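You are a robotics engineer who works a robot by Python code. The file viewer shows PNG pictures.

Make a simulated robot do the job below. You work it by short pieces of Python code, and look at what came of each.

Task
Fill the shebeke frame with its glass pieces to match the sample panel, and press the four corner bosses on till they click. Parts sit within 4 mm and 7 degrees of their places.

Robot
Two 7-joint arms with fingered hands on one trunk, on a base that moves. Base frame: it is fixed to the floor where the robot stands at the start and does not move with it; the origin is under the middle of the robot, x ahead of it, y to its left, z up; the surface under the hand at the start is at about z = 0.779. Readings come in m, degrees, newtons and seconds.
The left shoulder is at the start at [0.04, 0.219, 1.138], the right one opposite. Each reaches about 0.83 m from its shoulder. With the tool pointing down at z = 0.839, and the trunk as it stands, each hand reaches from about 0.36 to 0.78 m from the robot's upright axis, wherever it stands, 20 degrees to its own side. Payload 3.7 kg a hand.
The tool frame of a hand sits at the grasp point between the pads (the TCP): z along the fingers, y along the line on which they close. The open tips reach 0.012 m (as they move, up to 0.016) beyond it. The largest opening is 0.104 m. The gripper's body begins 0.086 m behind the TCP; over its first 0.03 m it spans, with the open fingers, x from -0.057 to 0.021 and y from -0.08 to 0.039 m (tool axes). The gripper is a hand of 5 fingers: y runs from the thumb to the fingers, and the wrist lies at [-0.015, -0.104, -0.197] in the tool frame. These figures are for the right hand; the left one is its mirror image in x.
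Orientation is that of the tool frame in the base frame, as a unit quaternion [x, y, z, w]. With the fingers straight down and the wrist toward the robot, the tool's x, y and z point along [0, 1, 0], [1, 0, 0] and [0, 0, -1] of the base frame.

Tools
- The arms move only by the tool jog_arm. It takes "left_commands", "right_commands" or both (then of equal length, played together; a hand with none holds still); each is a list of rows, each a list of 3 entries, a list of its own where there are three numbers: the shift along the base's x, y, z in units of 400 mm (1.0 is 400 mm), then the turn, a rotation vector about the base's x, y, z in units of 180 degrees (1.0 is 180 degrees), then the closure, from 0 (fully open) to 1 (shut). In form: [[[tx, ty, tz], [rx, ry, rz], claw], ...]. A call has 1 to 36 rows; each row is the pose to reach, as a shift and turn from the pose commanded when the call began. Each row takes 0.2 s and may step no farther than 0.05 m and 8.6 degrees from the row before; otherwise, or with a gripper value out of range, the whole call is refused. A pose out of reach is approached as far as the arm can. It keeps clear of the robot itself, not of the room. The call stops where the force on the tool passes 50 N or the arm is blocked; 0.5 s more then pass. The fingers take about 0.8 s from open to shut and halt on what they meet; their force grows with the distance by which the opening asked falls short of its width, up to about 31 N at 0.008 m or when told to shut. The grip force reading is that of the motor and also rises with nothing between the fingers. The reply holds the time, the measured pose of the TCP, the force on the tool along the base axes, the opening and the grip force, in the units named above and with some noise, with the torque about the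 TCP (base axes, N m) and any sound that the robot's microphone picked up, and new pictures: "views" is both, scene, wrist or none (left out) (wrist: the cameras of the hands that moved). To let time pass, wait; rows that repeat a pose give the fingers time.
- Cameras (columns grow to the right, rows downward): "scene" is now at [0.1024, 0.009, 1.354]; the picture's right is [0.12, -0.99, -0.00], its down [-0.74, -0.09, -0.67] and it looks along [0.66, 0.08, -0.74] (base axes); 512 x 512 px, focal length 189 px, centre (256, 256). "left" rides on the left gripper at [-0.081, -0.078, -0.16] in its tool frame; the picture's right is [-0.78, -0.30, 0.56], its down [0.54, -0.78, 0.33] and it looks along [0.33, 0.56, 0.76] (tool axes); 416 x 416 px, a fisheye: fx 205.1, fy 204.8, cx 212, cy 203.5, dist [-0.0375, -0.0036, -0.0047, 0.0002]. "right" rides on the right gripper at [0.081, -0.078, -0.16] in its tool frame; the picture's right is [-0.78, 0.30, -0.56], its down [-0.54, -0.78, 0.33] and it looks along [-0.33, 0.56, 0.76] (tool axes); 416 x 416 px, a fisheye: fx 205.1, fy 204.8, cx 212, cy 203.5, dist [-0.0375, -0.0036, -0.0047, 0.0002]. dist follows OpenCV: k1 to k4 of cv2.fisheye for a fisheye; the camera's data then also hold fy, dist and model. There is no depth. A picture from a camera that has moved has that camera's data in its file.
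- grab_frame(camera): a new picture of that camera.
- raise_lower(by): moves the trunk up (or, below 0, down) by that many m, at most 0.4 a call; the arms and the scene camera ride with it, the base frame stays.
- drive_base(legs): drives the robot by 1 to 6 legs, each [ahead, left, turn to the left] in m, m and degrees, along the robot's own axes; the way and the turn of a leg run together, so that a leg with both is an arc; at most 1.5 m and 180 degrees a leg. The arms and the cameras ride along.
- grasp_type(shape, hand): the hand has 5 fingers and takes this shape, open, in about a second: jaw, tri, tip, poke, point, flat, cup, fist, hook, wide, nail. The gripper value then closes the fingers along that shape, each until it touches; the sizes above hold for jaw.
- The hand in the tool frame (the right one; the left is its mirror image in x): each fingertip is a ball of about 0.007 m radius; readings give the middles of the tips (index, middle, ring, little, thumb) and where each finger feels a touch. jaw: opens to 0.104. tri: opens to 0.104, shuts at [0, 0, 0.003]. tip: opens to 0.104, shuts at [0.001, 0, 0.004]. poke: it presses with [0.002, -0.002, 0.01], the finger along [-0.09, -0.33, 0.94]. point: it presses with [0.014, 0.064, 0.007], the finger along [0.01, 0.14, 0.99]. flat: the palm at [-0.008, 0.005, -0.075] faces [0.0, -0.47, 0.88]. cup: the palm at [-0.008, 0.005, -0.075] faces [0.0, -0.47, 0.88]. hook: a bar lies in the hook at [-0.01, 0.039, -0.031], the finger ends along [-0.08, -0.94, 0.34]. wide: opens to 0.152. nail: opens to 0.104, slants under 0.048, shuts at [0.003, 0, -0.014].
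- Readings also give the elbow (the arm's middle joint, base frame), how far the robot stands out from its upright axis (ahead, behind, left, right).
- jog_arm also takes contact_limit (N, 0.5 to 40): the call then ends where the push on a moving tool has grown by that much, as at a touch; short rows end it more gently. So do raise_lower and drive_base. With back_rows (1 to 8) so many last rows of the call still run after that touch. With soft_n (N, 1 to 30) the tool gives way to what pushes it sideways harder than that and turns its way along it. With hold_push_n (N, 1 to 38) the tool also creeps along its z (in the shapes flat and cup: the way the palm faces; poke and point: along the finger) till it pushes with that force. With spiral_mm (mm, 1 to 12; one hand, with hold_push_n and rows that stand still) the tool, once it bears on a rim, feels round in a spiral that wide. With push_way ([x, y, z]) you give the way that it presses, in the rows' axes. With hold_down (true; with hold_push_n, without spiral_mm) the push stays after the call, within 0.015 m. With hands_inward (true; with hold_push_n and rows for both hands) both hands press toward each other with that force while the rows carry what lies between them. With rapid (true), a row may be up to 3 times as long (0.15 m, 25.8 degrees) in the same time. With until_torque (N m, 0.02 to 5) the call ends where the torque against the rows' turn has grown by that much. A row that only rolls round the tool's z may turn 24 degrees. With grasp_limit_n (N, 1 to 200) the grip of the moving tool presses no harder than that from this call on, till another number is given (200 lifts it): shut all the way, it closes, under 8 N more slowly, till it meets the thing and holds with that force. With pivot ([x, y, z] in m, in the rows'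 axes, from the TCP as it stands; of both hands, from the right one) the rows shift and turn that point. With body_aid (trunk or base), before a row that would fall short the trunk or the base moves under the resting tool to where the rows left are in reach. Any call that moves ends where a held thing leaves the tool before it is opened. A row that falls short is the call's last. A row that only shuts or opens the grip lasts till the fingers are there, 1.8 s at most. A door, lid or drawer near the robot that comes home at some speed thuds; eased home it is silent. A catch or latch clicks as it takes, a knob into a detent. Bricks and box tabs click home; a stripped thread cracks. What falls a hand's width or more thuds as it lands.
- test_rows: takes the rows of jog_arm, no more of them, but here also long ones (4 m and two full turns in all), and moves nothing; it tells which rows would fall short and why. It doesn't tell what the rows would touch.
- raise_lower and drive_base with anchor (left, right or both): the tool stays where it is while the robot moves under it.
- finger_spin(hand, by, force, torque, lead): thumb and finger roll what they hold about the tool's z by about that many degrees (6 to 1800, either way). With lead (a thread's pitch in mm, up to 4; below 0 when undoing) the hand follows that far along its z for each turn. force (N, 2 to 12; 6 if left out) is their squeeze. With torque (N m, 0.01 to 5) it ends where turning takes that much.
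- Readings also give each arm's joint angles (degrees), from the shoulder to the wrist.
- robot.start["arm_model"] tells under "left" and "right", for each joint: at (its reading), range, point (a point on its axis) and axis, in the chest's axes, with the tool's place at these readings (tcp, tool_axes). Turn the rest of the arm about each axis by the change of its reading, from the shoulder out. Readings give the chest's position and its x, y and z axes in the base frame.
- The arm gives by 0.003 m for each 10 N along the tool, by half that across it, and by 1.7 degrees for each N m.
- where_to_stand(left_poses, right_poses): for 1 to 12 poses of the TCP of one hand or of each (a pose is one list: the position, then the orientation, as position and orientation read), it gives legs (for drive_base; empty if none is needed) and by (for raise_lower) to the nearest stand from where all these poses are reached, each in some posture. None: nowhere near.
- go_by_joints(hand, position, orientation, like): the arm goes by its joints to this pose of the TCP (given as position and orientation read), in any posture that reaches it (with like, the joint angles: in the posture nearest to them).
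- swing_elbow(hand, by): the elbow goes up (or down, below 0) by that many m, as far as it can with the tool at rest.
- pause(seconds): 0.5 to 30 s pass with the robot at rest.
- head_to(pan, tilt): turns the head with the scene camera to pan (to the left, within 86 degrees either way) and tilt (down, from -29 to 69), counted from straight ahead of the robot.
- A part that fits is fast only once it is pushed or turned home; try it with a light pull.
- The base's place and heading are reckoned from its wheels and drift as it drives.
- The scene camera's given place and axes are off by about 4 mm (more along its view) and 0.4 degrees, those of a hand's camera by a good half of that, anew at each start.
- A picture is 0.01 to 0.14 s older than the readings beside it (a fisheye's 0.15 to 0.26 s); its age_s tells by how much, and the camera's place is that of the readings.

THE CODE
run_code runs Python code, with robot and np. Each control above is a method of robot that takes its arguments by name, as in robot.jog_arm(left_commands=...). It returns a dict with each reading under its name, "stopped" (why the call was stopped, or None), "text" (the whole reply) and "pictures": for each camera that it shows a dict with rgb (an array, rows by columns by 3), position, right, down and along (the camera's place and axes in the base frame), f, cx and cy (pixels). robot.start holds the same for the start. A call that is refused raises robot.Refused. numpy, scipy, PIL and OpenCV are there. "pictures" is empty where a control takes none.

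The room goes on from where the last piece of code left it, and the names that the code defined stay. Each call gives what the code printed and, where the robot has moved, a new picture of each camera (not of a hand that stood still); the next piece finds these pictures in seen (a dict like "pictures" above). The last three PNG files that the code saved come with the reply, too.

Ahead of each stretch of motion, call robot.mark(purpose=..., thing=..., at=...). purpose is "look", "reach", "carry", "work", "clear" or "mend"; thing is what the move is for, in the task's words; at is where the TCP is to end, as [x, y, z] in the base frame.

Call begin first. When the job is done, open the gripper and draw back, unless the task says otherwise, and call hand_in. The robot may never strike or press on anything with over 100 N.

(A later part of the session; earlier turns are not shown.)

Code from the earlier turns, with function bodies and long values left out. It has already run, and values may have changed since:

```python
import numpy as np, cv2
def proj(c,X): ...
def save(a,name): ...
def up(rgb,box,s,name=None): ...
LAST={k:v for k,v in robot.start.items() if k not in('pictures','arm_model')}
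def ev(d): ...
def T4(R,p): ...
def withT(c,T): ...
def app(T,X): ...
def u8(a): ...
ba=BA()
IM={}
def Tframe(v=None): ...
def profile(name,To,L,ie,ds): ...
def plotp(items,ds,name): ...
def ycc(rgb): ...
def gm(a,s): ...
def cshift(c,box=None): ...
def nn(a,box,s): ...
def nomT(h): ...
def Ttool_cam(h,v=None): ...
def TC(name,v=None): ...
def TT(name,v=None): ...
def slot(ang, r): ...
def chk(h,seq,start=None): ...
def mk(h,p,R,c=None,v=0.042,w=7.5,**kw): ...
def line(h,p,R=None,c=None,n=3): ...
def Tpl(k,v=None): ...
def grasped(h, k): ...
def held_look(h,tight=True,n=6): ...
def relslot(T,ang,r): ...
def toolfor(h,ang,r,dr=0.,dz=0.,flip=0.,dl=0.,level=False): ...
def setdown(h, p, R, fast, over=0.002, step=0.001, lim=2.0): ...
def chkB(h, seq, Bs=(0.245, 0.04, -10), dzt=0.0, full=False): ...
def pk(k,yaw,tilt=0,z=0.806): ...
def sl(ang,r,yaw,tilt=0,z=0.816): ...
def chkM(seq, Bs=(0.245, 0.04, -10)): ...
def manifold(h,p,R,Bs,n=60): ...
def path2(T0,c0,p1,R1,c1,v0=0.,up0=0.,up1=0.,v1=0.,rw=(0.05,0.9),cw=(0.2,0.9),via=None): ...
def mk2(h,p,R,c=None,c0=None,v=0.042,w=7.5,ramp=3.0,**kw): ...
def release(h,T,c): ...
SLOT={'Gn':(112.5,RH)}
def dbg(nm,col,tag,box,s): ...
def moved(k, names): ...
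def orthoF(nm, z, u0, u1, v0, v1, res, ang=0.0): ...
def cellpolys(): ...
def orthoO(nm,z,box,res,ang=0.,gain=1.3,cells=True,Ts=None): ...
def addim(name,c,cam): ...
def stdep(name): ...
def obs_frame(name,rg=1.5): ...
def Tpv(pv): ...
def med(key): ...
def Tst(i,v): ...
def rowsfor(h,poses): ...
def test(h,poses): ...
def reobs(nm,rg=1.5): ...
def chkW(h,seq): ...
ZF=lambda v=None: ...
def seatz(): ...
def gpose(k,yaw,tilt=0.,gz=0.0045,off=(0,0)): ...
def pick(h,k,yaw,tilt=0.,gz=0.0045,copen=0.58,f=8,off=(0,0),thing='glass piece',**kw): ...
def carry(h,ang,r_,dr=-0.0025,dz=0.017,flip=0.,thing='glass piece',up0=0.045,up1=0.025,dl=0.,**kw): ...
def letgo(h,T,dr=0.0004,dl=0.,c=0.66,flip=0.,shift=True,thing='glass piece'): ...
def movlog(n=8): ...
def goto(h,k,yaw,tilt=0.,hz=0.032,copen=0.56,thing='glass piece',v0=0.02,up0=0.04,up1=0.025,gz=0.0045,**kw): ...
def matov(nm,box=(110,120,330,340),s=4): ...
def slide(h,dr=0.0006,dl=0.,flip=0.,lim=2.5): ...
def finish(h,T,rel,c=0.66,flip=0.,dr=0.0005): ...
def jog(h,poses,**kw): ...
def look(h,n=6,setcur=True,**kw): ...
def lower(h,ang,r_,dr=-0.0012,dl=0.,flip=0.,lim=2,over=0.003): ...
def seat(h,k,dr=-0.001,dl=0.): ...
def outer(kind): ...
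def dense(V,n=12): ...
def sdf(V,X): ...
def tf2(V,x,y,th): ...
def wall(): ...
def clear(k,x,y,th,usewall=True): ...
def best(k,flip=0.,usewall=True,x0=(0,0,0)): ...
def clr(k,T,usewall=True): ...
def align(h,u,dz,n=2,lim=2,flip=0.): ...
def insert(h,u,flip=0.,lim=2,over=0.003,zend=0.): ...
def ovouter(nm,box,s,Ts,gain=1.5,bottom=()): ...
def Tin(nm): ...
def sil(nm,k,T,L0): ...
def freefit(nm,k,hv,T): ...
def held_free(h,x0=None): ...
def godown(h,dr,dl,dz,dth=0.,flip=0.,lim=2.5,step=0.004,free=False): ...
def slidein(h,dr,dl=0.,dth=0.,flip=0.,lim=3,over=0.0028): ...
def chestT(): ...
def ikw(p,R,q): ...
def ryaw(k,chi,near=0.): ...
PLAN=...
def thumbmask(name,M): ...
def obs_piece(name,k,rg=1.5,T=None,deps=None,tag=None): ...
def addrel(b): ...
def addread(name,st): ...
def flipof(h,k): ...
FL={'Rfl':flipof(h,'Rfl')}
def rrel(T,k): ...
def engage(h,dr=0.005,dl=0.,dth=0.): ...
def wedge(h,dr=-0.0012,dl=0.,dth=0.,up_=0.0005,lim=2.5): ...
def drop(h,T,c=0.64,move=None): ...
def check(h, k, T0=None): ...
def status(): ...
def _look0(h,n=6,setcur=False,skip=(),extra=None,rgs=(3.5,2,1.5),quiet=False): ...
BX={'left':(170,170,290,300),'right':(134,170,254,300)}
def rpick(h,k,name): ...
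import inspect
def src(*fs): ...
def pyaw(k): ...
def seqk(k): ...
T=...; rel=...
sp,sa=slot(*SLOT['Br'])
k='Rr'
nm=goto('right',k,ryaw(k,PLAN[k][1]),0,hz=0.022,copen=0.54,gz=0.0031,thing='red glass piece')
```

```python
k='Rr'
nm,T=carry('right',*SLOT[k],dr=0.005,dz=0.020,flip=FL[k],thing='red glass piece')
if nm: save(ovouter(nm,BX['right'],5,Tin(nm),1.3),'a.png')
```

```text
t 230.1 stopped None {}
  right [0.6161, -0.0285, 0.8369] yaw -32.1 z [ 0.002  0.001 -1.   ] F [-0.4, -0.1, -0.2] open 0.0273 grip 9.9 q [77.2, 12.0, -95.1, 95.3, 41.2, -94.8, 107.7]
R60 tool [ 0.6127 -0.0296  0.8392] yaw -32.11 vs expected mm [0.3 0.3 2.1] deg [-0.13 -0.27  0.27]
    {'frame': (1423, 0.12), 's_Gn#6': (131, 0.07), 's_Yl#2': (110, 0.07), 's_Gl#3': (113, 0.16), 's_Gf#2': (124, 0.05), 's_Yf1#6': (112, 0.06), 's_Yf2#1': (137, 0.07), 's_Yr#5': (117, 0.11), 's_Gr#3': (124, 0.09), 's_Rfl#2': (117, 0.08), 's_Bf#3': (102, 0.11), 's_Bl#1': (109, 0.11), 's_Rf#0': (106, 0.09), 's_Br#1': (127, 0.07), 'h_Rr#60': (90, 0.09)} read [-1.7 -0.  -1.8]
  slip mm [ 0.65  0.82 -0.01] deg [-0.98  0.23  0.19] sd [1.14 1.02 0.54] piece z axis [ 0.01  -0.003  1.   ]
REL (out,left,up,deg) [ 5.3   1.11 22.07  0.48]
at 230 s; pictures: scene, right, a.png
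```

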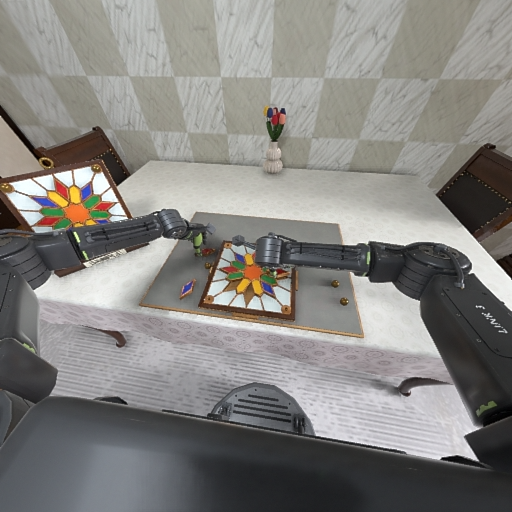

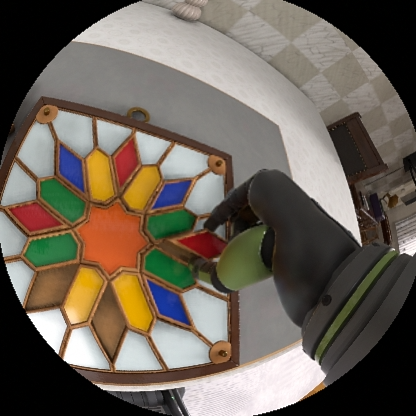

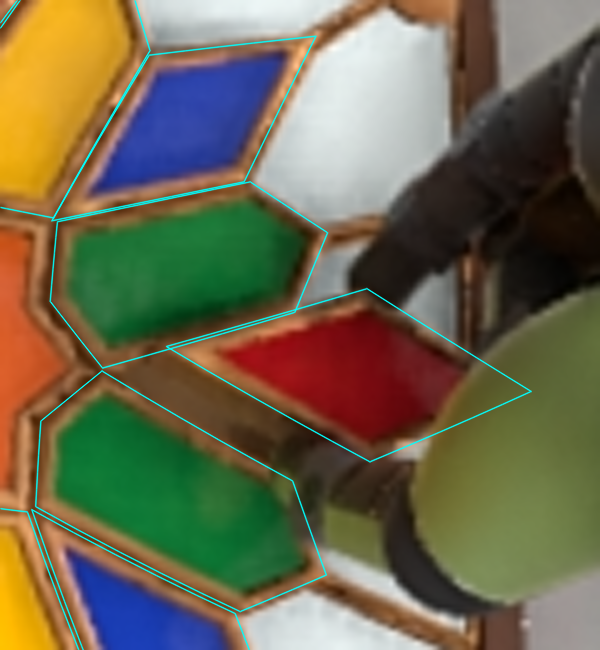

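```python
nm,T,rel=engage('right')
if 7<rel[2]<13.5 and abs(rel[1])<2.5:
    nm,T,rel=wedge('right')
save(ovouter(nm,BX['right'],5,Tin(nm),1.3),'a.png')
```

```text
t 232.0 stopped stopped in row 7 (right hand): the force on the tool changed by as much as  {}
  right [0.6123, -0.0286, 0.8289] yaw -32.6 z [ 0.002  0.001 -1.   ] F [0.4, 0.8, 1.0] open 0.0266 grip 10.2 q [76.2, 11.9, -95.5, 94.7, 40.4, -94.5, 108.3]
   Bl shifted by [ 0.03 -0.21 -0.66] n 113
R61 tool [ 0.6114 -0.0302  0.8286] yaw -32.63 vs expected mm [-0.2 -1.   1.9] deg [-0.03 -0.05 -0.03]
    {'frame': (1391, 0.14), 's_Gn#6': (138, 0.1), 's_Yl#2': (114, 0.07), 's_Gl#3': (120, 0.1), 's_Gf#2': (112, 0.07), 's_Yf1#6': (116, 0.09), 's_Yf2#1': (147, 0.09), 's_Yr#5': (121, 0.11), 's_Gr#3': (131, 0.1), 's_Rfl#2': (119, 0.1), 's_Bf#3': (106, 0.09), 's_Bl#2': (113, 0.06), 's_Rf#0': (109, 0.07), 's_Br#1': (130, 0.06), 'h_Rr#61': (92, 0.08)} read [-0.7  2.4  0.8]
  slip mm [0.58 0.65 0.01] deg [-0.8  -0.1   0.48] sd [1.14 1.02 0.53] piece z axis [0.009 0.003 1.   ]
REL [ 6.02 -0.19 11.47  0.28] {'Gl': 2.42, 'Gf': 2.17, 'wall': -4.27} tool over tops 12.3 [[-0.0001, 0.0166, 0.0044], None, None, None, [-0.0003, -0.0173, 0.0053]]
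t 233.3 stopped None {}
  right [0.6146, -0.0233, 0.8291] yaw -32.6 z [ 0.002 -0.004 -1.   ] F [0.3, -0.5, 0.8] open 0.0278 grip 10.3 q [76.1, 10.7, -95.4, 93.6, 40.3, -94.8, 108.3]
   Gf shifted by [-0.3   1.16  1.52] n 102
   Br shifted by [-0.2   0.21  0.78] n 127
R62 tool [ 0.6126 -0.0247  0.8285] yaw -32.64 vs expected mm [-0.3 -1.6 -0.6] deg [-0.07 -0.    0.27]
    {'frame': (1420, 0.14), 's_Gn#6': (140, 0.07), 's_Yl#2': (119, 0.08), 's_Gl#3': (119, 0.15), 's_Gf#3': (102, 0.06), 's_Yf1#6': (115, 0.08), 's_Yf2#1': (145, 0.07), 's_Yr#5': (122, 0.07), 's_Gr#3': (132, 0.12), 's_Rfl#2': (125, 0.07), 's_Bf#3': (104, 0.09), 's_Bl#2': (116, 0.05), 's_Rf#0': (108, 0.06), 's_Br#2': (127, 0.05), 'h_Rr#62': (88, 0.07)} read [-1.1  1.4  1.1]
  slip mm [1.2  0.42 0.06] deg [-0.35 -0.23  2.28] sd [1.16 1.   0.51] piece z axis [0.002 0.007 1.   ]
REL [ 1.09 -0.24 11.44  2.16] {'Gl': 0.67, 'Gf': 0.45, 'wall': -0.95} tool over tops 12.4 [[0.0006, 0.0165, 0.0043], None, None, None, [-0.0014, -0.0159, 0.0039]]
at 233 s; pictures: scene, right, a.png
```

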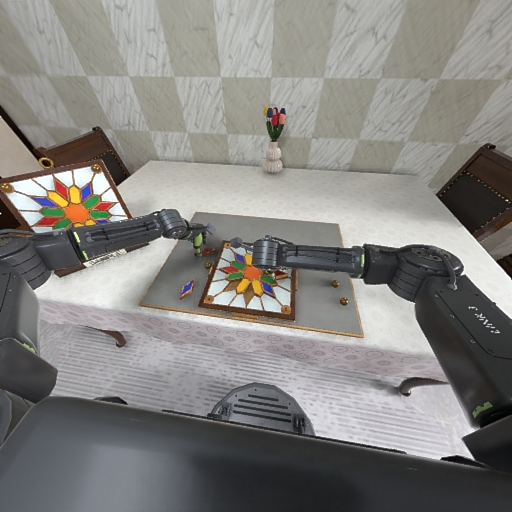

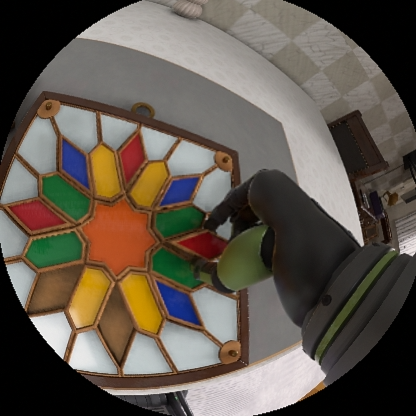

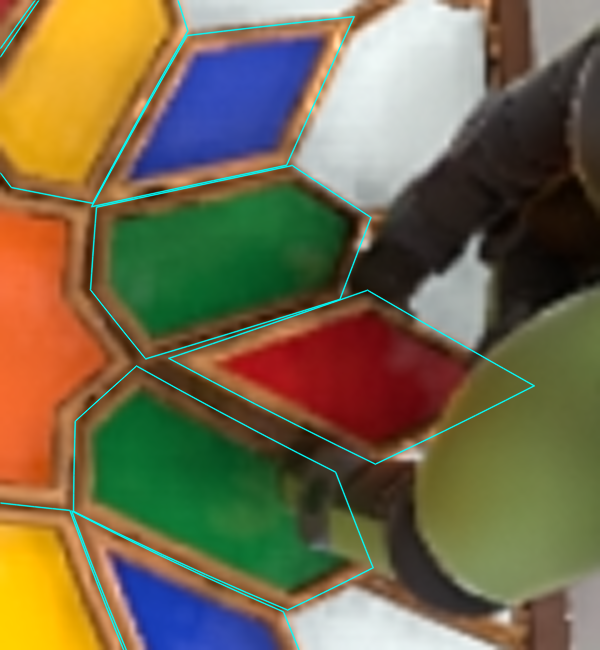

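```python
nm,T,rel=wedge('right',dr=-0.0012,up_=0.0006)
save(ovouter(nm,BX['right'],5,Tin(nm),1.3),'a.png')
```

```text
t 234.0 stopped None {}
  right [0.615, -0.0226, 0.8305] yaw -34.6 z [ 0.001 -0.002 -1.   ] F [1.5, -1.5, -0.6] open 0.027 grip 9.8 q [75.9, 9.6, -94.9, 92.6, 40.7, -96.3, 109.5]
   Gf shifted by [-0.07  0.8  -0.53] n 97
   Yf2 shifted by [-0.02  0.28  0.82] n 142
   Gr shifted by [ 0.23  0.55 -0.32] n 134
R63 tool [ 0.6127 -0.0219  0.8293] yaw -34.65 vs expected mm [-0.7  0.6  0. ] deg [-0.11  0.09  0.15]
    {'frame': (1429, 0.12), 's_Gn#6': (141, 0.08), 's_Yl#2': (120, 0.12), 's_Gl#3': (115, 0.17), 's_Gf#4': (97, 0.06), 's_Yf1#6': (115, 0.12), 's_Yf2#2': (142, 0.07), 's_Yr#5': (125, 0.09), 's_Gr#4': (134, 0.11), 's_Rfl#2': (126, 0.09), 's_Bf#3': (103, 0.07), 's_Bl#2': (118, 0.07), 's_Rf#0': (110, 0.1), 's_Br#2': (127, 0.09), 'h_Rr#63': (95, 0.12)} read [ 0.5 -0.   1.6]
  slip mm [0.94 0.78 0.08] deg [-0.32 -0.63  3.47] sd [1.17 1.01 0.51] piece z axis [0.005 0.016 1.   ]
REL [-1.85 -0.38 12.26  1.48] {'Gl': -0.28, 'Gf': -0.04, 'wall': 0.74} tool over tops 13.1 [[-0.0003, 0.0175, 0.0045], None, None, None, [-0.0007, -0.0149, 0.003]]
at 234 s; pictures: scene, a.png
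```

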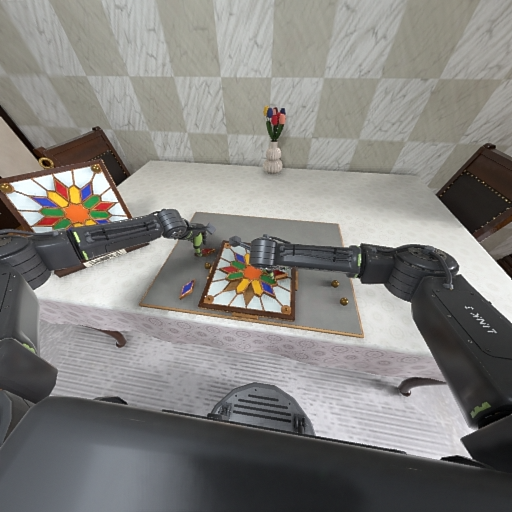

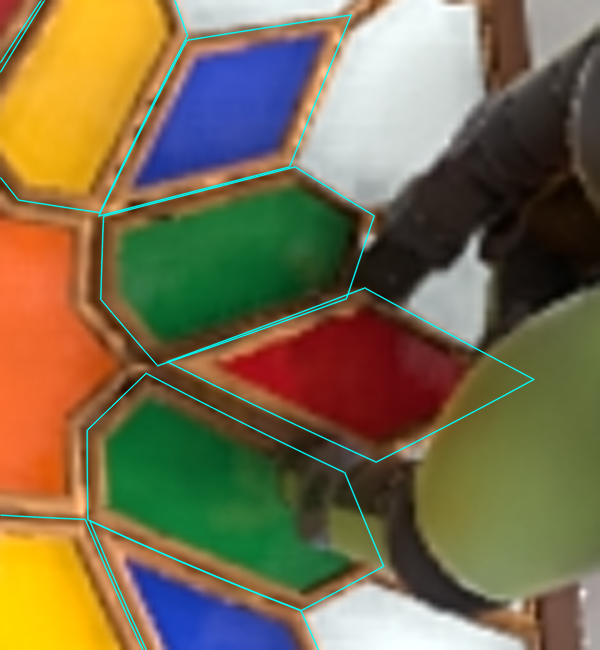

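```python
sp,sa=slot(*SLOT['Rr'])
nm,Tf=drop('right',T,move=np.r_[0.0005*ev(sa),-0.0005])
save(ovouter(nm,BX['right'],5,Tin(nm),1.3),'a.png')
```

```text
t 235.6 stopped None {}
  right [0.6149, -0.0224, 0.8302] yaw -35.0 z [ 0.001  0.007 -1.   ] F [0.0, -0.4, 0.0] open 0.0373 grip 0.1 q [75.7, 9.7, -94.6, 92.6, 40.8, -96.2, 109.8]
{}
   Gl shifted by [0.34 0.13 0.21] n 111
  free fit Rr [ 0.42  0.25 -0.3   0.78] z axis [-0.041  0.028  0.999] sd z 1.8 n 108 0.08
R64 tool [ 0.6126 -0.0214  0.8292] yaw -35.07 vs expected mm [-0.2  1.2  0.4] deg [ 0.45  0.05 -0.38]
    {'frame': (1435, 0.13), 's_Gn#6': (141, 0.13), 's_Yl#2': (118, 0.12), 's_Gl#4': (111, 0.07), 's_Gf#4': (94, 0.08), 's_Yf1#6': (116, 0.09), 's_Yf2#2': (141, 0.06), 's_Yr#5': (125, 0.08), 's_Gr#4': (134, 0.11), 's_Rfl#2': (124, 0.09), 's_Bf#3': (103, 0.11), 's_Bl#2': (118, 0.07), 's_Rf#0': (111, 0.08), 's_Br#2': (126, 0.08), 's_Rr#0': (109, 0.09)} read [ 0.7 -0.2  1.5]
  seated fit [0.25 0.21 0.   1.3 ] 109 0.09
at 236 s; pictures: scene, right, a.png
```

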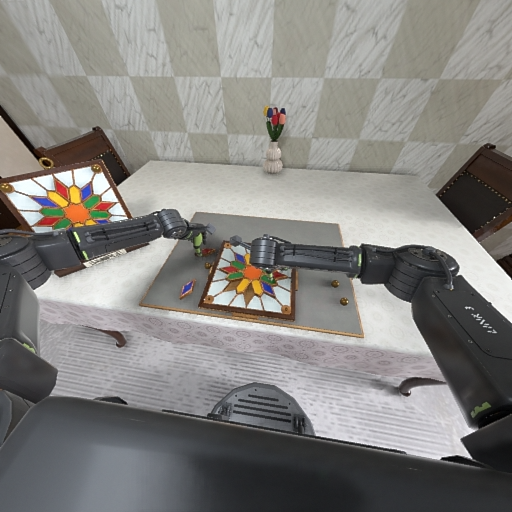

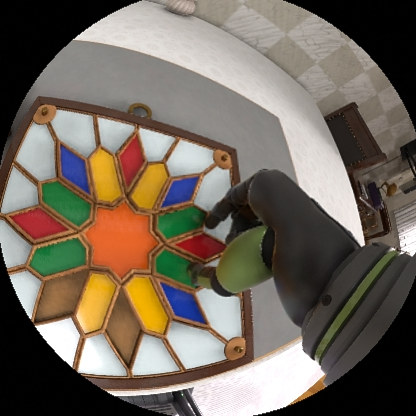

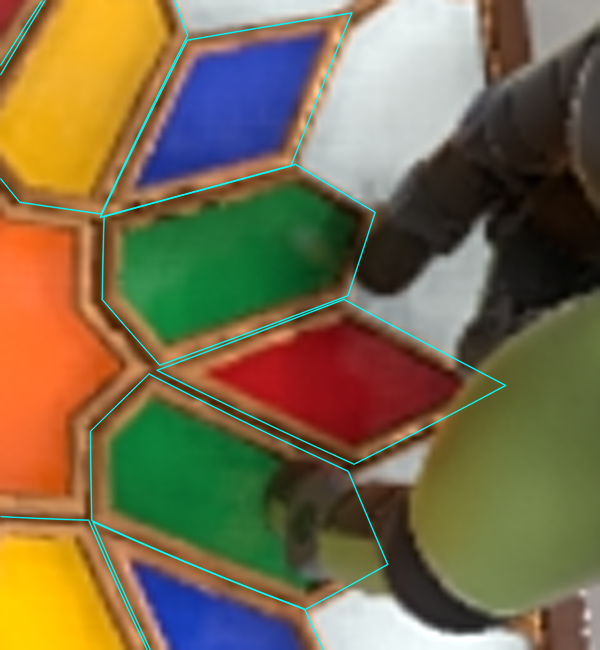

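```python
def cc(nm): return withT(IM[nm],TC(nm))
def crop(nm,P,r=22,s=8,gain=1.4):
    u=proj(cc(nm),np.array([P],float))[0]; x,y=int(round(u[0])),int(round(u[1])); box=(x-r,y-r,x+r,y+r)
    return u8(up(IM[nm]['rgb'],box,s)*gain),box
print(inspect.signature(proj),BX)
BO={'r1':(0.575,-0.225),'r2':(0.508,-0.233),'l1':(0.672,0.222),'l2':(0.815,0.297)}
tab={}
for b,p in BO.items():
    L=[]
    for nm in IM:
        if IM[nm]['cam']=='scene': continue
        Tc=TC(nm); d=np.r_[p,0.80]-Tc[:3,3]; D=np.linalg.norm(d)
        if d@Tc[:3,2]/D>0.6: L.append((round(D,3),nm,round(np.degrees(np.arcsin(-d[2]/D)))))
    print(b,sorted(L)[:22])
```

```text
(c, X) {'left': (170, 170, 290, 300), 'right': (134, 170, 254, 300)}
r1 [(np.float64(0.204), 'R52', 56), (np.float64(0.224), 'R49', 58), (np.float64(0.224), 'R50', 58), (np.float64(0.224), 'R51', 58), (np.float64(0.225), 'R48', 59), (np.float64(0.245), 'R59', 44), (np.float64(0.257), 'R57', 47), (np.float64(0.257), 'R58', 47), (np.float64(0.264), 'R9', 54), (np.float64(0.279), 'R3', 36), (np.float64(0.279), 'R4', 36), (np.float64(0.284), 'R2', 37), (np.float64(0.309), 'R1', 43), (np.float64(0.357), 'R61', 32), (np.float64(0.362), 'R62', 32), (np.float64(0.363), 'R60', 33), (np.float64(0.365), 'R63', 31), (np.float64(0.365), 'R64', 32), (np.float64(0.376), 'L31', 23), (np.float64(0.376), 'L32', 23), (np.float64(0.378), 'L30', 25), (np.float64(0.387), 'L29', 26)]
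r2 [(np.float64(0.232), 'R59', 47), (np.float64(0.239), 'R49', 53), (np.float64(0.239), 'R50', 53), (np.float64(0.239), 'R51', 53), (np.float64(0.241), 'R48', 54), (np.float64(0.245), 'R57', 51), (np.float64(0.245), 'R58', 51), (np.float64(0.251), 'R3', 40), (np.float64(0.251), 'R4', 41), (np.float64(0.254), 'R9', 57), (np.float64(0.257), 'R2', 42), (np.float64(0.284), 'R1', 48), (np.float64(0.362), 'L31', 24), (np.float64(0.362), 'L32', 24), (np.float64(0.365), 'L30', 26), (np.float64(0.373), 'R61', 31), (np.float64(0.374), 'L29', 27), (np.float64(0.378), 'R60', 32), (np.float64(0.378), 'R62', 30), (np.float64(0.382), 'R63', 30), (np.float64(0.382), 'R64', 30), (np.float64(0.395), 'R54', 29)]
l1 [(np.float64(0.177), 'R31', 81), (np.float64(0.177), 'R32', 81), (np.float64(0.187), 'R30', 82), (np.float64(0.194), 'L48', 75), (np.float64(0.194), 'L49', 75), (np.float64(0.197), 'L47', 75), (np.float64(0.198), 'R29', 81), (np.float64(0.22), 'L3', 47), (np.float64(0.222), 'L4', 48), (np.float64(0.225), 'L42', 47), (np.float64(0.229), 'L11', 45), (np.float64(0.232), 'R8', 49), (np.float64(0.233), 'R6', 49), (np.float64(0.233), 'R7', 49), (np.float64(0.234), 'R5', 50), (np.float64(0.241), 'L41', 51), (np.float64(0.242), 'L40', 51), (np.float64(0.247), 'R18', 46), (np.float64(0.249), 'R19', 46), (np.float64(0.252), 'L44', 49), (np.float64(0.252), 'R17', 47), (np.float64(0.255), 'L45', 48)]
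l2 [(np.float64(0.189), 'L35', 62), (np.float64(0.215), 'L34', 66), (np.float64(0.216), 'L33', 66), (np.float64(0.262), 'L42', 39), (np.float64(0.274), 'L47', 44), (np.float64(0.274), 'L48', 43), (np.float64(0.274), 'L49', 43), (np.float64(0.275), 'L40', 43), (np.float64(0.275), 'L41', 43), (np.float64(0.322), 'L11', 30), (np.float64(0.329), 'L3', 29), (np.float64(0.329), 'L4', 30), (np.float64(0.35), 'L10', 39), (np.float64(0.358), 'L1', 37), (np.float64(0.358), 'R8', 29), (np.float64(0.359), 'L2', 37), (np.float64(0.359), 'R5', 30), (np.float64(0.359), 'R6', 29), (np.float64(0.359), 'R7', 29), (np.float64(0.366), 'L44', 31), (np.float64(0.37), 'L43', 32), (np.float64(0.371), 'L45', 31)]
at 236 s; pictures: none, as the robot has not moved
```

```python
from PIL import Image as PI, ImageDraw
def pv(nm,P,half=0.024,N=260,gain=1.4):
    # virtual pinhole view centred on P, world-up upright
    c=cc(nm); o=TC(nm)[:3,3]; P=np.array(P,float); a=P-o; a/=np.linalg.norm(a); rr=np.cross(a,[0,0,1.]); rr/=np.linalg.norm(rr); dd=np.cross(a,rr)
    g=(np.arange(N)+.5)/N*2*half-half; X=P+g[None,:,None]*rr+g[:,None,None]*dd
    u=proj(c,X.reshape(-1,3)).reshape(N,N,2).astype(np.float32)
    im=cv2.remap(np.asarray(IM[nm]['rgb'],np.float32),u[...,0],u[...,1],cv2.INTER_CUBIC)
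    im=u8(im*gain); cv2.putText(im,'%s el%d'%(nm,np.degrees(np.arcsin(-a[2]))),(3,14),0,0.45,(0,255,255),1)
    def topx(Q):
        Q=np.atleast_2d(Q)-o; Q=Q/(Q@a)[:,None]*np.linalg.norm(P-o)+o-P; return np.c_[(Q@rr+half)/(2*half)*N-.5,(Q@dd+half)/(2*half)*N-.5]
    return im,topx
rows=[]
for b,ims in (('r1',['R52','R50','R3','R9']),('r2',['R59','R50','R57','R3']),('l1',['R31','L48','L3','L42']),('l2',['L35','L33','L11','L40'])):
    rows.append(np.hstack([pv(nm,np.r_[BO[b],0.801])[0] for nm in ims]))
save(np.vstack(rows),'a.png')
Tf_=Tframe(); print(Tf_.round(4))
PG={k:app(Tf_,np.array([[sx*0.1225,sy*0.1225,0.]]))[0] for k,(sx,sy) in {'NR':(-1,-1),'NL':(-1,1),'FL':(1,1),'FR':(1,-1)}.items()}
for b,p in PG.items():
    L=[]
    for nm in IM:
        if IM[nm]['cam']=='scene': continue
        Tc=TC(nm); d=p-Tc[:3,3]; D=np.linalg.norm(d)
        if d@Tc[:3,2]/D>0.6: L.append((round(float(D),3),nm,round(np.degrees(np.arcsin(-d[2]/D)))))
    print(b,p.round(4),sorted(L)[:40])
```

```text
[[ 0.9826  0.1856  0.      0.6273]
 [-0.1856  0.9826 -0.      0.0531]
 [-0.      0.      1.      0.808 ]
 [ 0.      0.      0.      1.    ]]
NR [ 0.4842 -0.0445  0.808 ] [(0.123, 'L18', 70), (0.124, 'L19', 69), (0.126, 'L20', 67), (0.144, 'L17', 72), (0.164, 'R59', 78), (0.174, 'R3', 63), (0.175, 'R4', 64), (0.182, 'R2', 65), (0.185, 'R57', 79), (0.185, 'R58', 79), (0.201, 'L31', 44), (0.201, 'L32', 44), (0.206, 'L30', 46), (0.213, 'R9', 75), (0.216, 'R1', 69), (0.218, 'L29', 48), (0.243, 'R61', 48), (0.246, 'R54', 48), (0.247, 'R62', 47), (0.249, 'R55', 47), (0.249, 'R56', 47), (0.251, 'R60', 50), (0.251, 'R63', 47), (0.251, 'R64', 47), (0.254, 'R53', 49), (0.27, 'L24', 31), (0.274, 'L25', 31), (0.283, 'L23', 35), (0.346, 'R31', 29), (0.346, 'R32', 29), (0.353, 'R30', 30), (0.357, 'R29',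 32), (0.375, 'R25', 27), (0.376, 'R26', 27), (0.381, 'R24', 28), (0.388, 'R23', 29), (0.469, 'L0', 79), (0.488, 'R0', 74)]
NL [0.5296 0.1962 0.808 ] [(0.168, 'R8', 83), (0.169, 'R6', 82), (0.169, 'R7', 83), (0.173, 'R5', 84), (0.199, 'L37', 65), (0.201, 'L38', 64), (0.202, 'L39', 64), (0.21, 'L36', 66), (0.241, 'L10', 61), (0.281, 'L7', 36), (0.281, 'L8', 36), (0.281, 'L9', 36), (0.284, 'L6', 37), (0.288, 'L5', 37), (0.303, 'L18', 22), (0.307, 'L19', 22), (0.312, 'L20', 22), (0.314, 'L17', 26), (0.344, 'L13', 28), (0.344, 'L14', 29), (0.348, 'L12', 29), (0.501, 'L0', 67)]
FL [0.7704 0.1508 0.808 ] [(0.17, 'R25', 84), (0.17, 'R26', 84), (0.178, 'L22', 46), (0.178, 'R24', 85), (0.19, 'R23', 85), (0.2, 'L21', 53), (0.213, 'L47', 59), (0.213, 'L48', 57), (0.213, 'L49', 57), (0.218, 'R31', 50), (0.218, 'R32', 50), (0.226, 'R30', 52), (0.235, 'R29', 53), (0.264, 'L44', 43), (0.269, 'L43', 44), (0.269, 'L45', 42), (0.269, 'L46', 42), (0.276, 'R40', 41), (0.276, 'R45', 41), (0.277, 'R37', 41), (0.277, 'R39', 41), (0.278, 'R38', 41), (0.282, 'R46', 40), (0.282, 'R47', 40), (0.283, 'R44', 42), (0.285, 'R36', 42), (0.29, 'R18', 36), (0.292, 'L7', 35), (0.292, 'L8', 35), (0.292, 'R19', 36), (0.294, 'L6', 36), (0.295, 'L9', 34), (0.295, 'R17', 37), (0.295, 'R56', 38), (0.296, 'R55', 38), (0.296, 'R6', 34), (0.297, 'L5', 36), (0.297, 'R7', 34), (0.297, 'R8', 34), (0.298, 'L37', 37)]
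FR [ 0.7249 -0.09    0.808 ] [(0.21, 'R28', 48), (0.213, 'R52', 49), (0.214, 'R11', 74), (0.219, 'L13', 49), (0.22, 'L14', 49), (0.221, 'R10', 75), (0.222, 'L12', 50), (0.233, 'R49', 51), (0.233, 'R50', 52), (0.233, 'R51', 52), (0.235, 'R48', 52), (0.244, 'R45', 48), (0.246, 'R46', 48), (0.247, 'R47', 47), (0.251, 'R44', 49), (0.263, 'R37', 44), (0.267, 'R38', 43), (0.267, 'R39', 43), (0.269, 'R40', 42), (0.272, 'R27', 59), (0.272, 'R36', 45), (0.278, 'L44', 41), (0.28, 'L45', 40), (0.28, 'L46', 40), (0.28, 'R61', 40), (0.283, 'L43', 42), (0.283, 'R62', 40), (0.283, 'R64', 40), (0.284, 'R63', 40), (0.287, 'R60', 42), (0.295, 'L18', 23), (0.295, 'R59', 33), (0.296, 'L19', 23), (0.296, 'L20', 23), (0.298, 'L24', 28), (0.299, 'L25', 28), (0.299, 'R25', 34), (0.299, 'R26', 34), (0.304, 'L17', 27), (0.306, 'R24', 35)]
at 236 s; pictures: a.png
```

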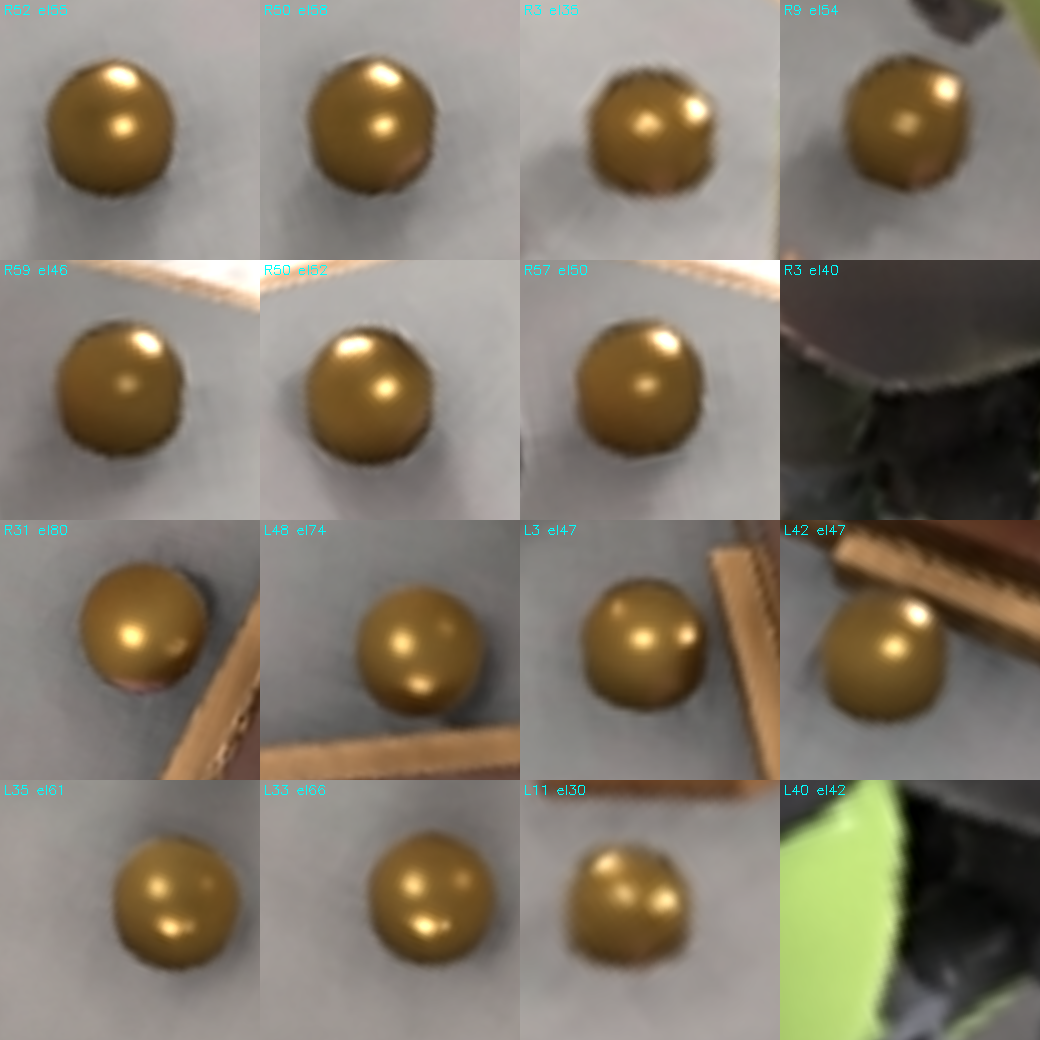

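```python
rows=[]
for b,ims in (('NR',['L18','L17','R59','L31']),('NL',['R8','L37','L7','L18']),('FL',['R25','L22','L21','R31']),('FR',['R28','R52','R11','L13'])):
    rows.append(np.hstack([pv(nm,PG[b]+[0,0,0.005],gain=1.2)[0] for nm in ims]))
save(np.vstack(rows),'a.png')
```

```text
at 236 s; pictures: a.png
```

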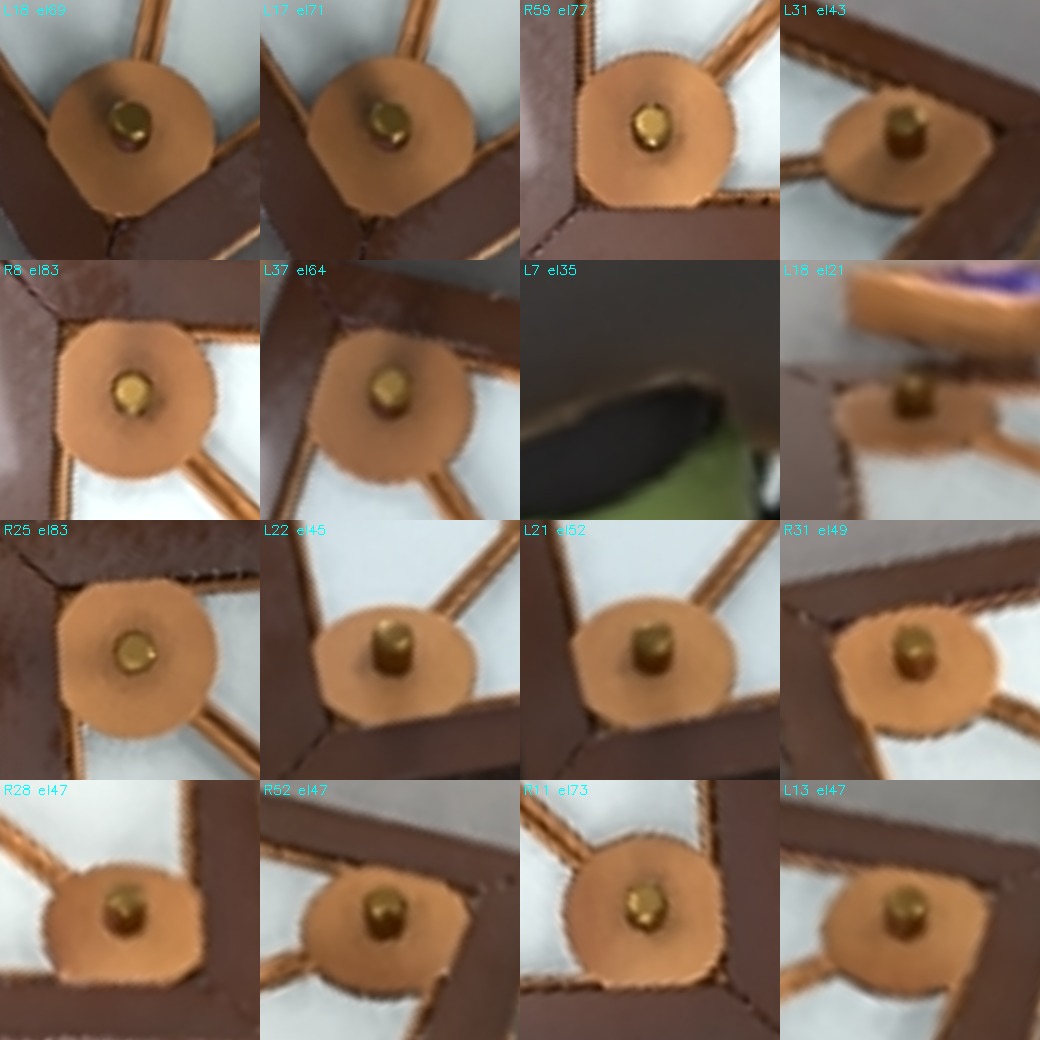

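```python
from scipy.optimize import least_squares
from scipy.ndimage import map_coordinates, gaussian_filter
def bossprof(s):  # r, cylinder height, dome height
    t=np.linspace(0,np.pi/2,14); return np.r_[[[s[0],0.]],np.c_[s[0]*np.cos(t),s[1]+s[2]*np.sin(t)]]
def pegprof(s):  # r, height, chamfer
    return np.array([[s[0],0.],[s[0],s[1]-s[2]],[s[0]-s[2],s[1]]])
_ph=np.linspace(0,2*np.pi,96,endpoint=False)
def solid(prof,T):
    X=np.concatenate([np.c_[r*np.cos(_ph),r*np.sin(_ph),np.full(len(_ph),z)] for r,z in prof]); return X@T[:3,:3].T+T[:3,3]
class Sil:
    def __init__(s,nm,P,nd=40):
        s.nm=nm; s.o=TC(nm)[:3,3]; s.P=np.array(P,float); a=s.P-s.o; s.D=np.linalg.norm(a); s.a=a/s.D; rr=np.cross(s.a,[0,0,1.]); s.r=rr/np.linalg.norm(rr); s.d=np.cross(s.a,s.r)
        th=np.linspace(0,2*np.pi,nd,endpoint=False); s.n=np.c_[np.cos(th),np.sin(th)]; s.c=cc(nm); s.img=np.asarray(IM[nm]['rgb'],np.float32); s.px=s.D/205.
    def uv(s,X): Q=X-s.o; Q=Q/(Q@s.a)[:,None]*s.D; return np.c_[Q@s.r,Q@s.d]
    def sup(s,X): U=s.uv(X); S=U@s.n.T; i=S.argmax(0); return S.max(0),U[i]
    def samp(s,U):
        u=proj(s.c,s.P+U[:,:1]*s.r+U[:,1:]*s.d); return np.stack([map_coordinates(s.img[...,k],[u[:,1],u[:,0]],order=3,mode='nearest',prefilter=False) for k in range(3)],1)
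    def measure(s,X,rg,kind):
        S,U=s.sup(X); t=np.arange(-rg-1,rg+1.01,0.125)*s.px; C=s.samp((U[:,None]+t[None,:,None]*s.n[:,None]).reshape(-1,2)).reshape(len(S),len(t),3)
        G=C[:,8:]-C[:,:-8]; tm=(t[8:]+t[:-8])/2
        if kind=='boss': g=G[...,2]        # blue rises from brass to mat
        elif kind=='bossany': g=np.linalg.norm(G,axis=2)
        else: g=G[...,0]-0.3*G[...,1]+0.5*G[...,2]
        i=g.argmax(1); ok=(i>0)&(i<g.shape[1]-1)&(g.max(1)>8); s.m=S+tm[i]; s.ok=ok; s.g=g.max(1)
    def res(s,X): return ((s.sup(X)[0]-s.m)/s.px)[s.ok]
def Tp_(p): return T4(np.eye(3),np.array(p,float))
BIM={'r1':['R52','R50','R48','R3','R9','R2'],'r2':['R59','R50','R57','R48'],'l1':['R31','R30','L48','L47','L3','L42','L41'],'l2':['L35','L33','L11']}
x=np.r_[0.0116,0.008,0.0116,0.791,0.5752,-0.2225,0.508,-0.232,0.672,0.2245,0.8125,0.289]
keys=list(BO)
def BX_(x,b): i=keys.index(b); return solid(bossprof(x[:3]),Tp_([x[4+2*i],x[5+2*i],x[3]]))
# rough centres from the blob
for b in keys:
    A=[];B=[]
    for nm in BIM[b]:
        S=Sil(nm,np.r_[BO[b],0.801]); g=np.linspace(-0.024,0.024,97); U=np.stack(np.meshgrid(g,g),-1).reshape(-1,2); C=S.samp(U).reshape(97,97,3)
        m=((C[...,2]<0.5*C[...,0])&(C[...,1]>0.62*C[...,0])).astype(np.float32); k=np.hypot(*np.meshgrid(np.arange(-23,24),np.arange(-23,24)))<=23
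        sc=cv2.filter2D(m,-1,k.astype(np.float32),borderType=cv2.BORDER_CONSTANT); iy,ix=np.unravel_index(sc.argmax(),sc.shape); Q=S.P+g[ix]*S.r+g[iy]*S.d; d=(Q-S.o)/np.linalg.norm(Q-S.o)
        M=np.eye(3)-np.outer(d,d); A.append(M);B.append(M@S.o)
    P=np.linalg.lstsq(np.vstack(A),np.concatenate(B),rcond=None)[0]; print(b,P.round(4)); i=keys.index(b); x[4+2*i:6+2*i]=P[:2]
SS=[(b,Sil(nm,np.r_[x[4+2*keys.index(b):6+2*keys.index(b)],0.801])) for b in keys for nm in BIM[b]]
for rg in (2.5,1.5,1.):
    for b,S in SS: S.measure(BX_(x,b),rg,'boss')
    def f(x):
        X={b:BX_(x,b) for b in keys}; return np.concatenate([S.res(X[b]) for b,S in SS])
    o=least_squares(f,x,loss='soft_l1',f_scale=0.2,x_scale=0.001,diff_step=None); x=o.x; print(x.round(4),np.median(abs(o.fun)).round(3))
print(np.sqrt(np.diag(np.linalg.inv(o.jac.T@o.jac)))*0.2*1e3)
XB=x.copy()
tiles=[]
for b,S in SS:
    im,topx=pv(S.nm,S.P,0.02,200); H=cv2.convexHull(topx(BX_(x,b)).astype(np.float32)); cv2.polylines(im,[np.round(H*16).astype(np.int32)],True,(0,255,255),1,cv2.LINE_AA,4); tiles.append(im)
save(np.vstack([np.hstack(tiles[i:i+5]) for i in range(0,20,5)]),'a.png')
```

```text
r1 [ 0.5784 -0.2283  0.7964]
r2 [ 0.5107 -0.2359  0.7965]
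l1 [0.6775 0.221  0.7965]
l2 [0.8235 0.3005 0.7974]
[ 0.0118  0.0079  0.0104  0.7909  0.5782 -0.2286  0.5105 -0.2365  0.6775  0.2212  0.8235  0.3008] 0.138
[ 0.0118  0.0081  0.0105  0.7908  0.5782 -0.2287  0.5105 -0.2366  0.6775  0.2212  0.8235  0.3007] 0.149
[ 0.0118  0.008   0.0106  0.7908  0.5782 -0.2287  0.5105 -0.2366  0.6774  0.2212  0.8235  0.3008] 0.137
[0.02657595 0.24826831 0.35094839 0.06462559 0.03070595 0.04529417 0.03701741 0.05689082 0.03174629 0.02858566 0.0609286  0.0563477 ]
at 236 s; pictures: a.png
```

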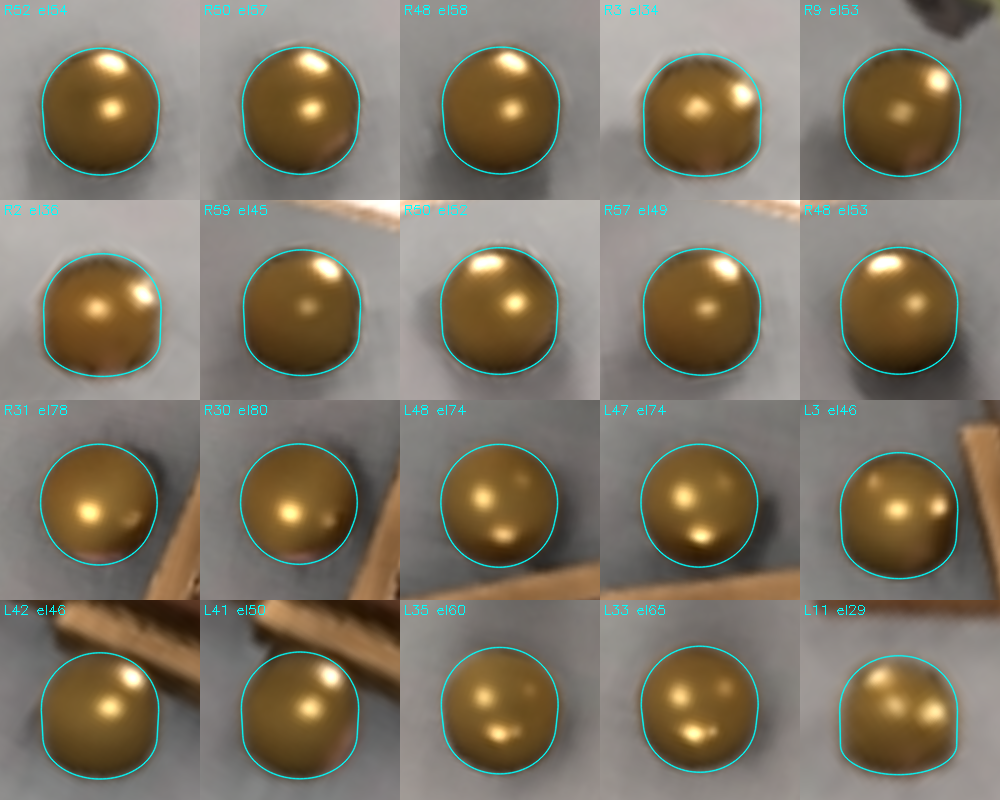

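```python
PIM={'NR':['L18','L19','L17','R59','R57','R3','R2','L31','L30','R9','R61','R54'],'NL':['R8','R6','R5','L37','L38','L36','L10'],'FL':['R25','R24','L22','L21','L47','L48','R31','R30'],'FR':['R28','R52','R11','R10','L13','L12','R50','R45']}
pk_=list(PG)
x=np.r_[0.0037,0.006,0.001,0.8095,np.concatenate([PG[k][:2] for k in pk_])]
def PX_(x,b): i=pk_.index(b); return solid(pegprof([x[0],x[1],0.0008]),Tp_([x[4+2*i],x[5+2*i],x[3]]))
SP=[(b,Sil(nm,np.r_[PG[b][:2],0.8125],nd=24)) for b in pk_ for nm in PIM[b]]
for rg in (2.,1.5,1.):
    for b,S in SP: S.measure(PX_(x,b),rg,'peg')
    def f(x):
        X={b:PX_(x,b) for b in pk_}; return np.concatenate([S.res(X[b]) for b,S in SP]+[[(x[2]-0.001)*1e3]])
    o=least_squares(f,x,loss='soft_l1',f_scale=0.2,x_scale=0.001); x=o.x; print(x.round(4),np.median(abs(o.fun)).round(3))
XP=x.copy()
print([ (k,(app(np.linalg.inv(Tframe()),np.array([[x[4+2*i],x[5+2*i],x[3]]]))[0]*1e3).round(2)) for i,k in enumerate(pk_)])
tiles=[]
for b,S in SP:
    im,topx=pv(S.nm,S.P,0.011,150,1.2); H=cv2.convexHull(topx(PX_(x,b)).astype(np.float32)); cv2.polylines(im,[np.round(H*16).astype(np.int32)],True,(0,255,255),1,cv2.LINE_AA,4); tiles.append(im)
save(np.vstack([np.hstack(tiles[i:i+7]) for i in range(0,35,7)]),'a.png')
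```

```text
[ 0.004   0.0063  0.001   0.8097  0.4847 -0.044   0.5299  0.1957  0.7697  0.1503  0.7244 -0.0892] 0.177
[ 0.0041  0.0063  0.001   0.8097  0.4847 -0.044   0.5299  0.1957  0.7697  0.1503  0.7244 -0.0892] 0.178
[ 0.0041  0.0063  0.001   0.8097  0.4847 -0.044   0.5299  0.1956  0.7697  0.1503  0.7243 -0.0892] 0.16
[('NR', array([-122.12, -121.89,    1.78])), ('NL', array([-122.12,  121.99,    1.78])), ('FL', array([121.9 , 121.88,   1.78])), ('FR', array([ 121.76, -121.8 ,    1.78]))]
at 236 s; pictures: a.png
```

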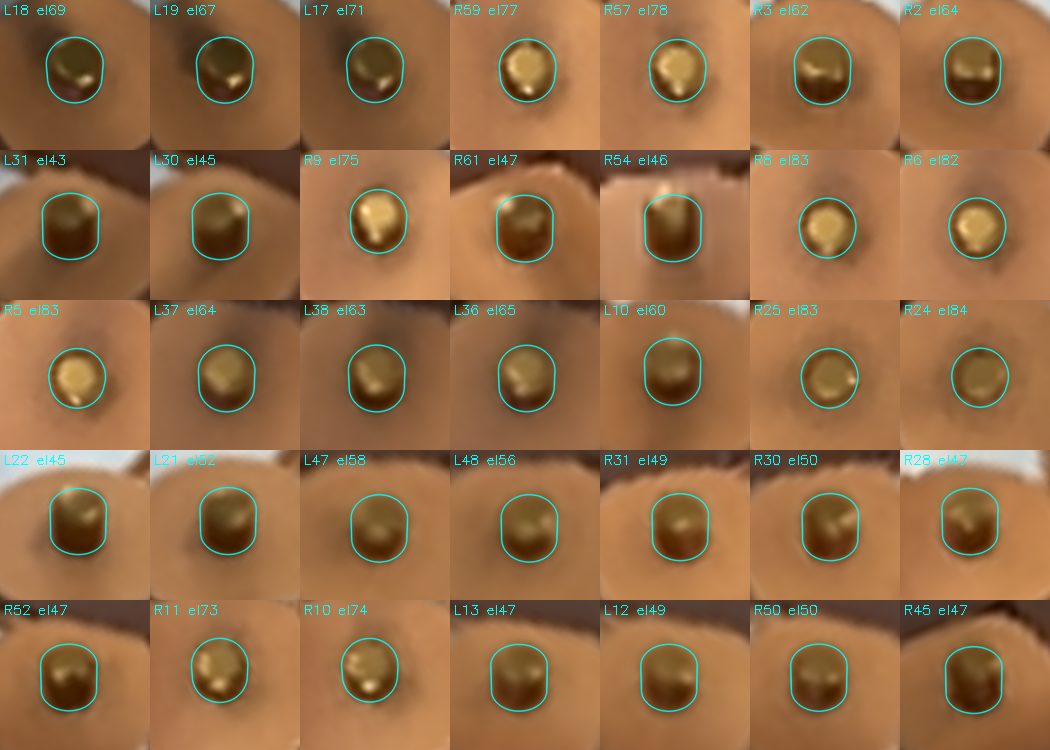

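```python
print({k:np.round(v,4) for k,v in ba.v.items() if k.startswith(('g','rec','dzp','ztop','frame','he_'))})
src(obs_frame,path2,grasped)
print(LAST['right_fingertips'],LAST['left_fingertips'])
tiles=[]
for nm,b in (('L18','NL'),('L20','NL'),('L24','NR'),('L23','NR'),('L18','FR'),('L24','FR'),('R59','FR'),('L22','FL')):
    im,topx=pv(nm,np.r_[PG[b][:2],0.8125],0.04,300,1.3); tiles.append(im)
save(np.vstack([np.hstack(tiles[:4]),np.hstack(tiles[4:])]),'a.png')
```

```text
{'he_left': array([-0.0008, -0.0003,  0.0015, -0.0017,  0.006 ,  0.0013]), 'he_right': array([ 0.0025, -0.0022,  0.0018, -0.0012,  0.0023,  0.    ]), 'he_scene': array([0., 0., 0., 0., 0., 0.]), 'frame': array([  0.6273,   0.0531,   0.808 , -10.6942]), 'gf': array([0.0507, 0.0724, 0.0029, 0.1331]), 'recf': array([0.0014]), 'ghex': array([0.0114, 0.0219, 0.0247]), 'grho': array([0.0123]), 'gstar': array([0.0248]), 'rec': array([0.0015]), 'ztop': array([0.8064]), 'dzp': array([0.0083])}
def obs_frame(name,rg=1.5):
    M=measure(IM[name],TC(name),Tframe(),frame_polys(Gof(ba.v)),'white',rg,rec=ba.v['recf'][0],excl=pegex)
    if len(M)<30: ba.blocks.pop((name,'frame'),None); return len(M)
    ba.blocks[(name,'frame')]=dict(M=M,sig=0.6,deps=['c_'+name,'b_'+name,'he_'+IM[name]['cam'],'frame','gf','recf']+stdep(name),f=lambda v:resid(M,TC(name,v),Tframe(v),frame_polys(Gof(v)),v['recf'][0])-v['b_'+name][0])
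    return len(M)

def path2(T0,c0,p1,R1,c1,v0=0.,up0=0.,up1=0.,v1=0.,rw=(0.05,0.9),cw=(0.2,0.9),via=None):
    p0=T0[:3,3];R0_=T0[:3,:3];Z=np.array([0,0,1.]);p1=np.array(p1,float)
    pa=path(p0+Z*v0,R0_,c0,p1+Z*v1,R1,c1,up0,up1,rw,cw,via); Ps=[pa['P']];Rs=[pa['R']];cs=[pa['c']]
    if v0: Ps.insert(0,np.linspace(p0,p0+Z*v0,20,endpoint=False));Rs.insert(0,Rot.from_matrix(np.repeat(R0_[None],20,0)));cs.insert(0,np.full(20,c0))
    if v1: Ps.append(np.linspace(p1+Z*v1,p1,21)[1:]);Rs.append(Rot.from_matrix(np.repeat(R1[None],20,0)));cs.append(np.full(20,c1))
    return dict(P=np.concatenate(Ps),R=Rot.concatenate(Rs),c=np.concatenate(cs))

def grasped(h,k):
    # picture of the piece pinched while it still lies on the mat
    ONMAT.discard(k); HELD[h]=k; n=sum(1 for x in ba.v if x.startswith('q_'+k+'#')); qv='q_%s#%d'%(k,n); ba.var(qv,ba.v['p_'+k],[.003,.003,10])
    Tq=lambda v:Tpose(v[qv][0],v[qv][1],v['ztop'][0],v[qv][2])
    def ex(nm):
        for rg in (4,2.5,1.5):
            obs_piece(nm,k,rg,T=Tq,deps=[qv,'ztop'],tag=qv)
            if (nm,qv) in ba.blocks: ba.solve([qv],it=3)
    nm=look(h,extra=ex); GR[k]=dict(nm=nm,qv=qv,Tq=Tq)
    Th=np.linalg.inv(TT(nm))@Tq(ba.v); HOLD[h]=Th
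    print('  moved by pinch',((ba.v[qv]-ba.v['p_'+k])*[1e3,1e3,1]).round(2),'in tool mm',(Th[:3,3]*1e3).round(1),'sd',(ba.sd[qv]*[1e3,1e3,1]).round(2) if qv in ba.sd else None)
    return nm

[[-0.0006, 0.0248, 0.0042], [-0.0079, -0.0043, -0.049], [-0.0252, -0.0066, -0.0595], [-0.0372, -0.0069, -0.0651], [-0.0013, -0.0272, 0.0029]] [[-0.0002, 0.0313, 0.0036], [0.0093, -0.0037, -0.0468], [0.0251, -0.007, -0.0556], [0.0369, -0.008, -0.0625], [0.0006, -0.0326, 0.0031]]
at 236 s; pictures: a.png
```

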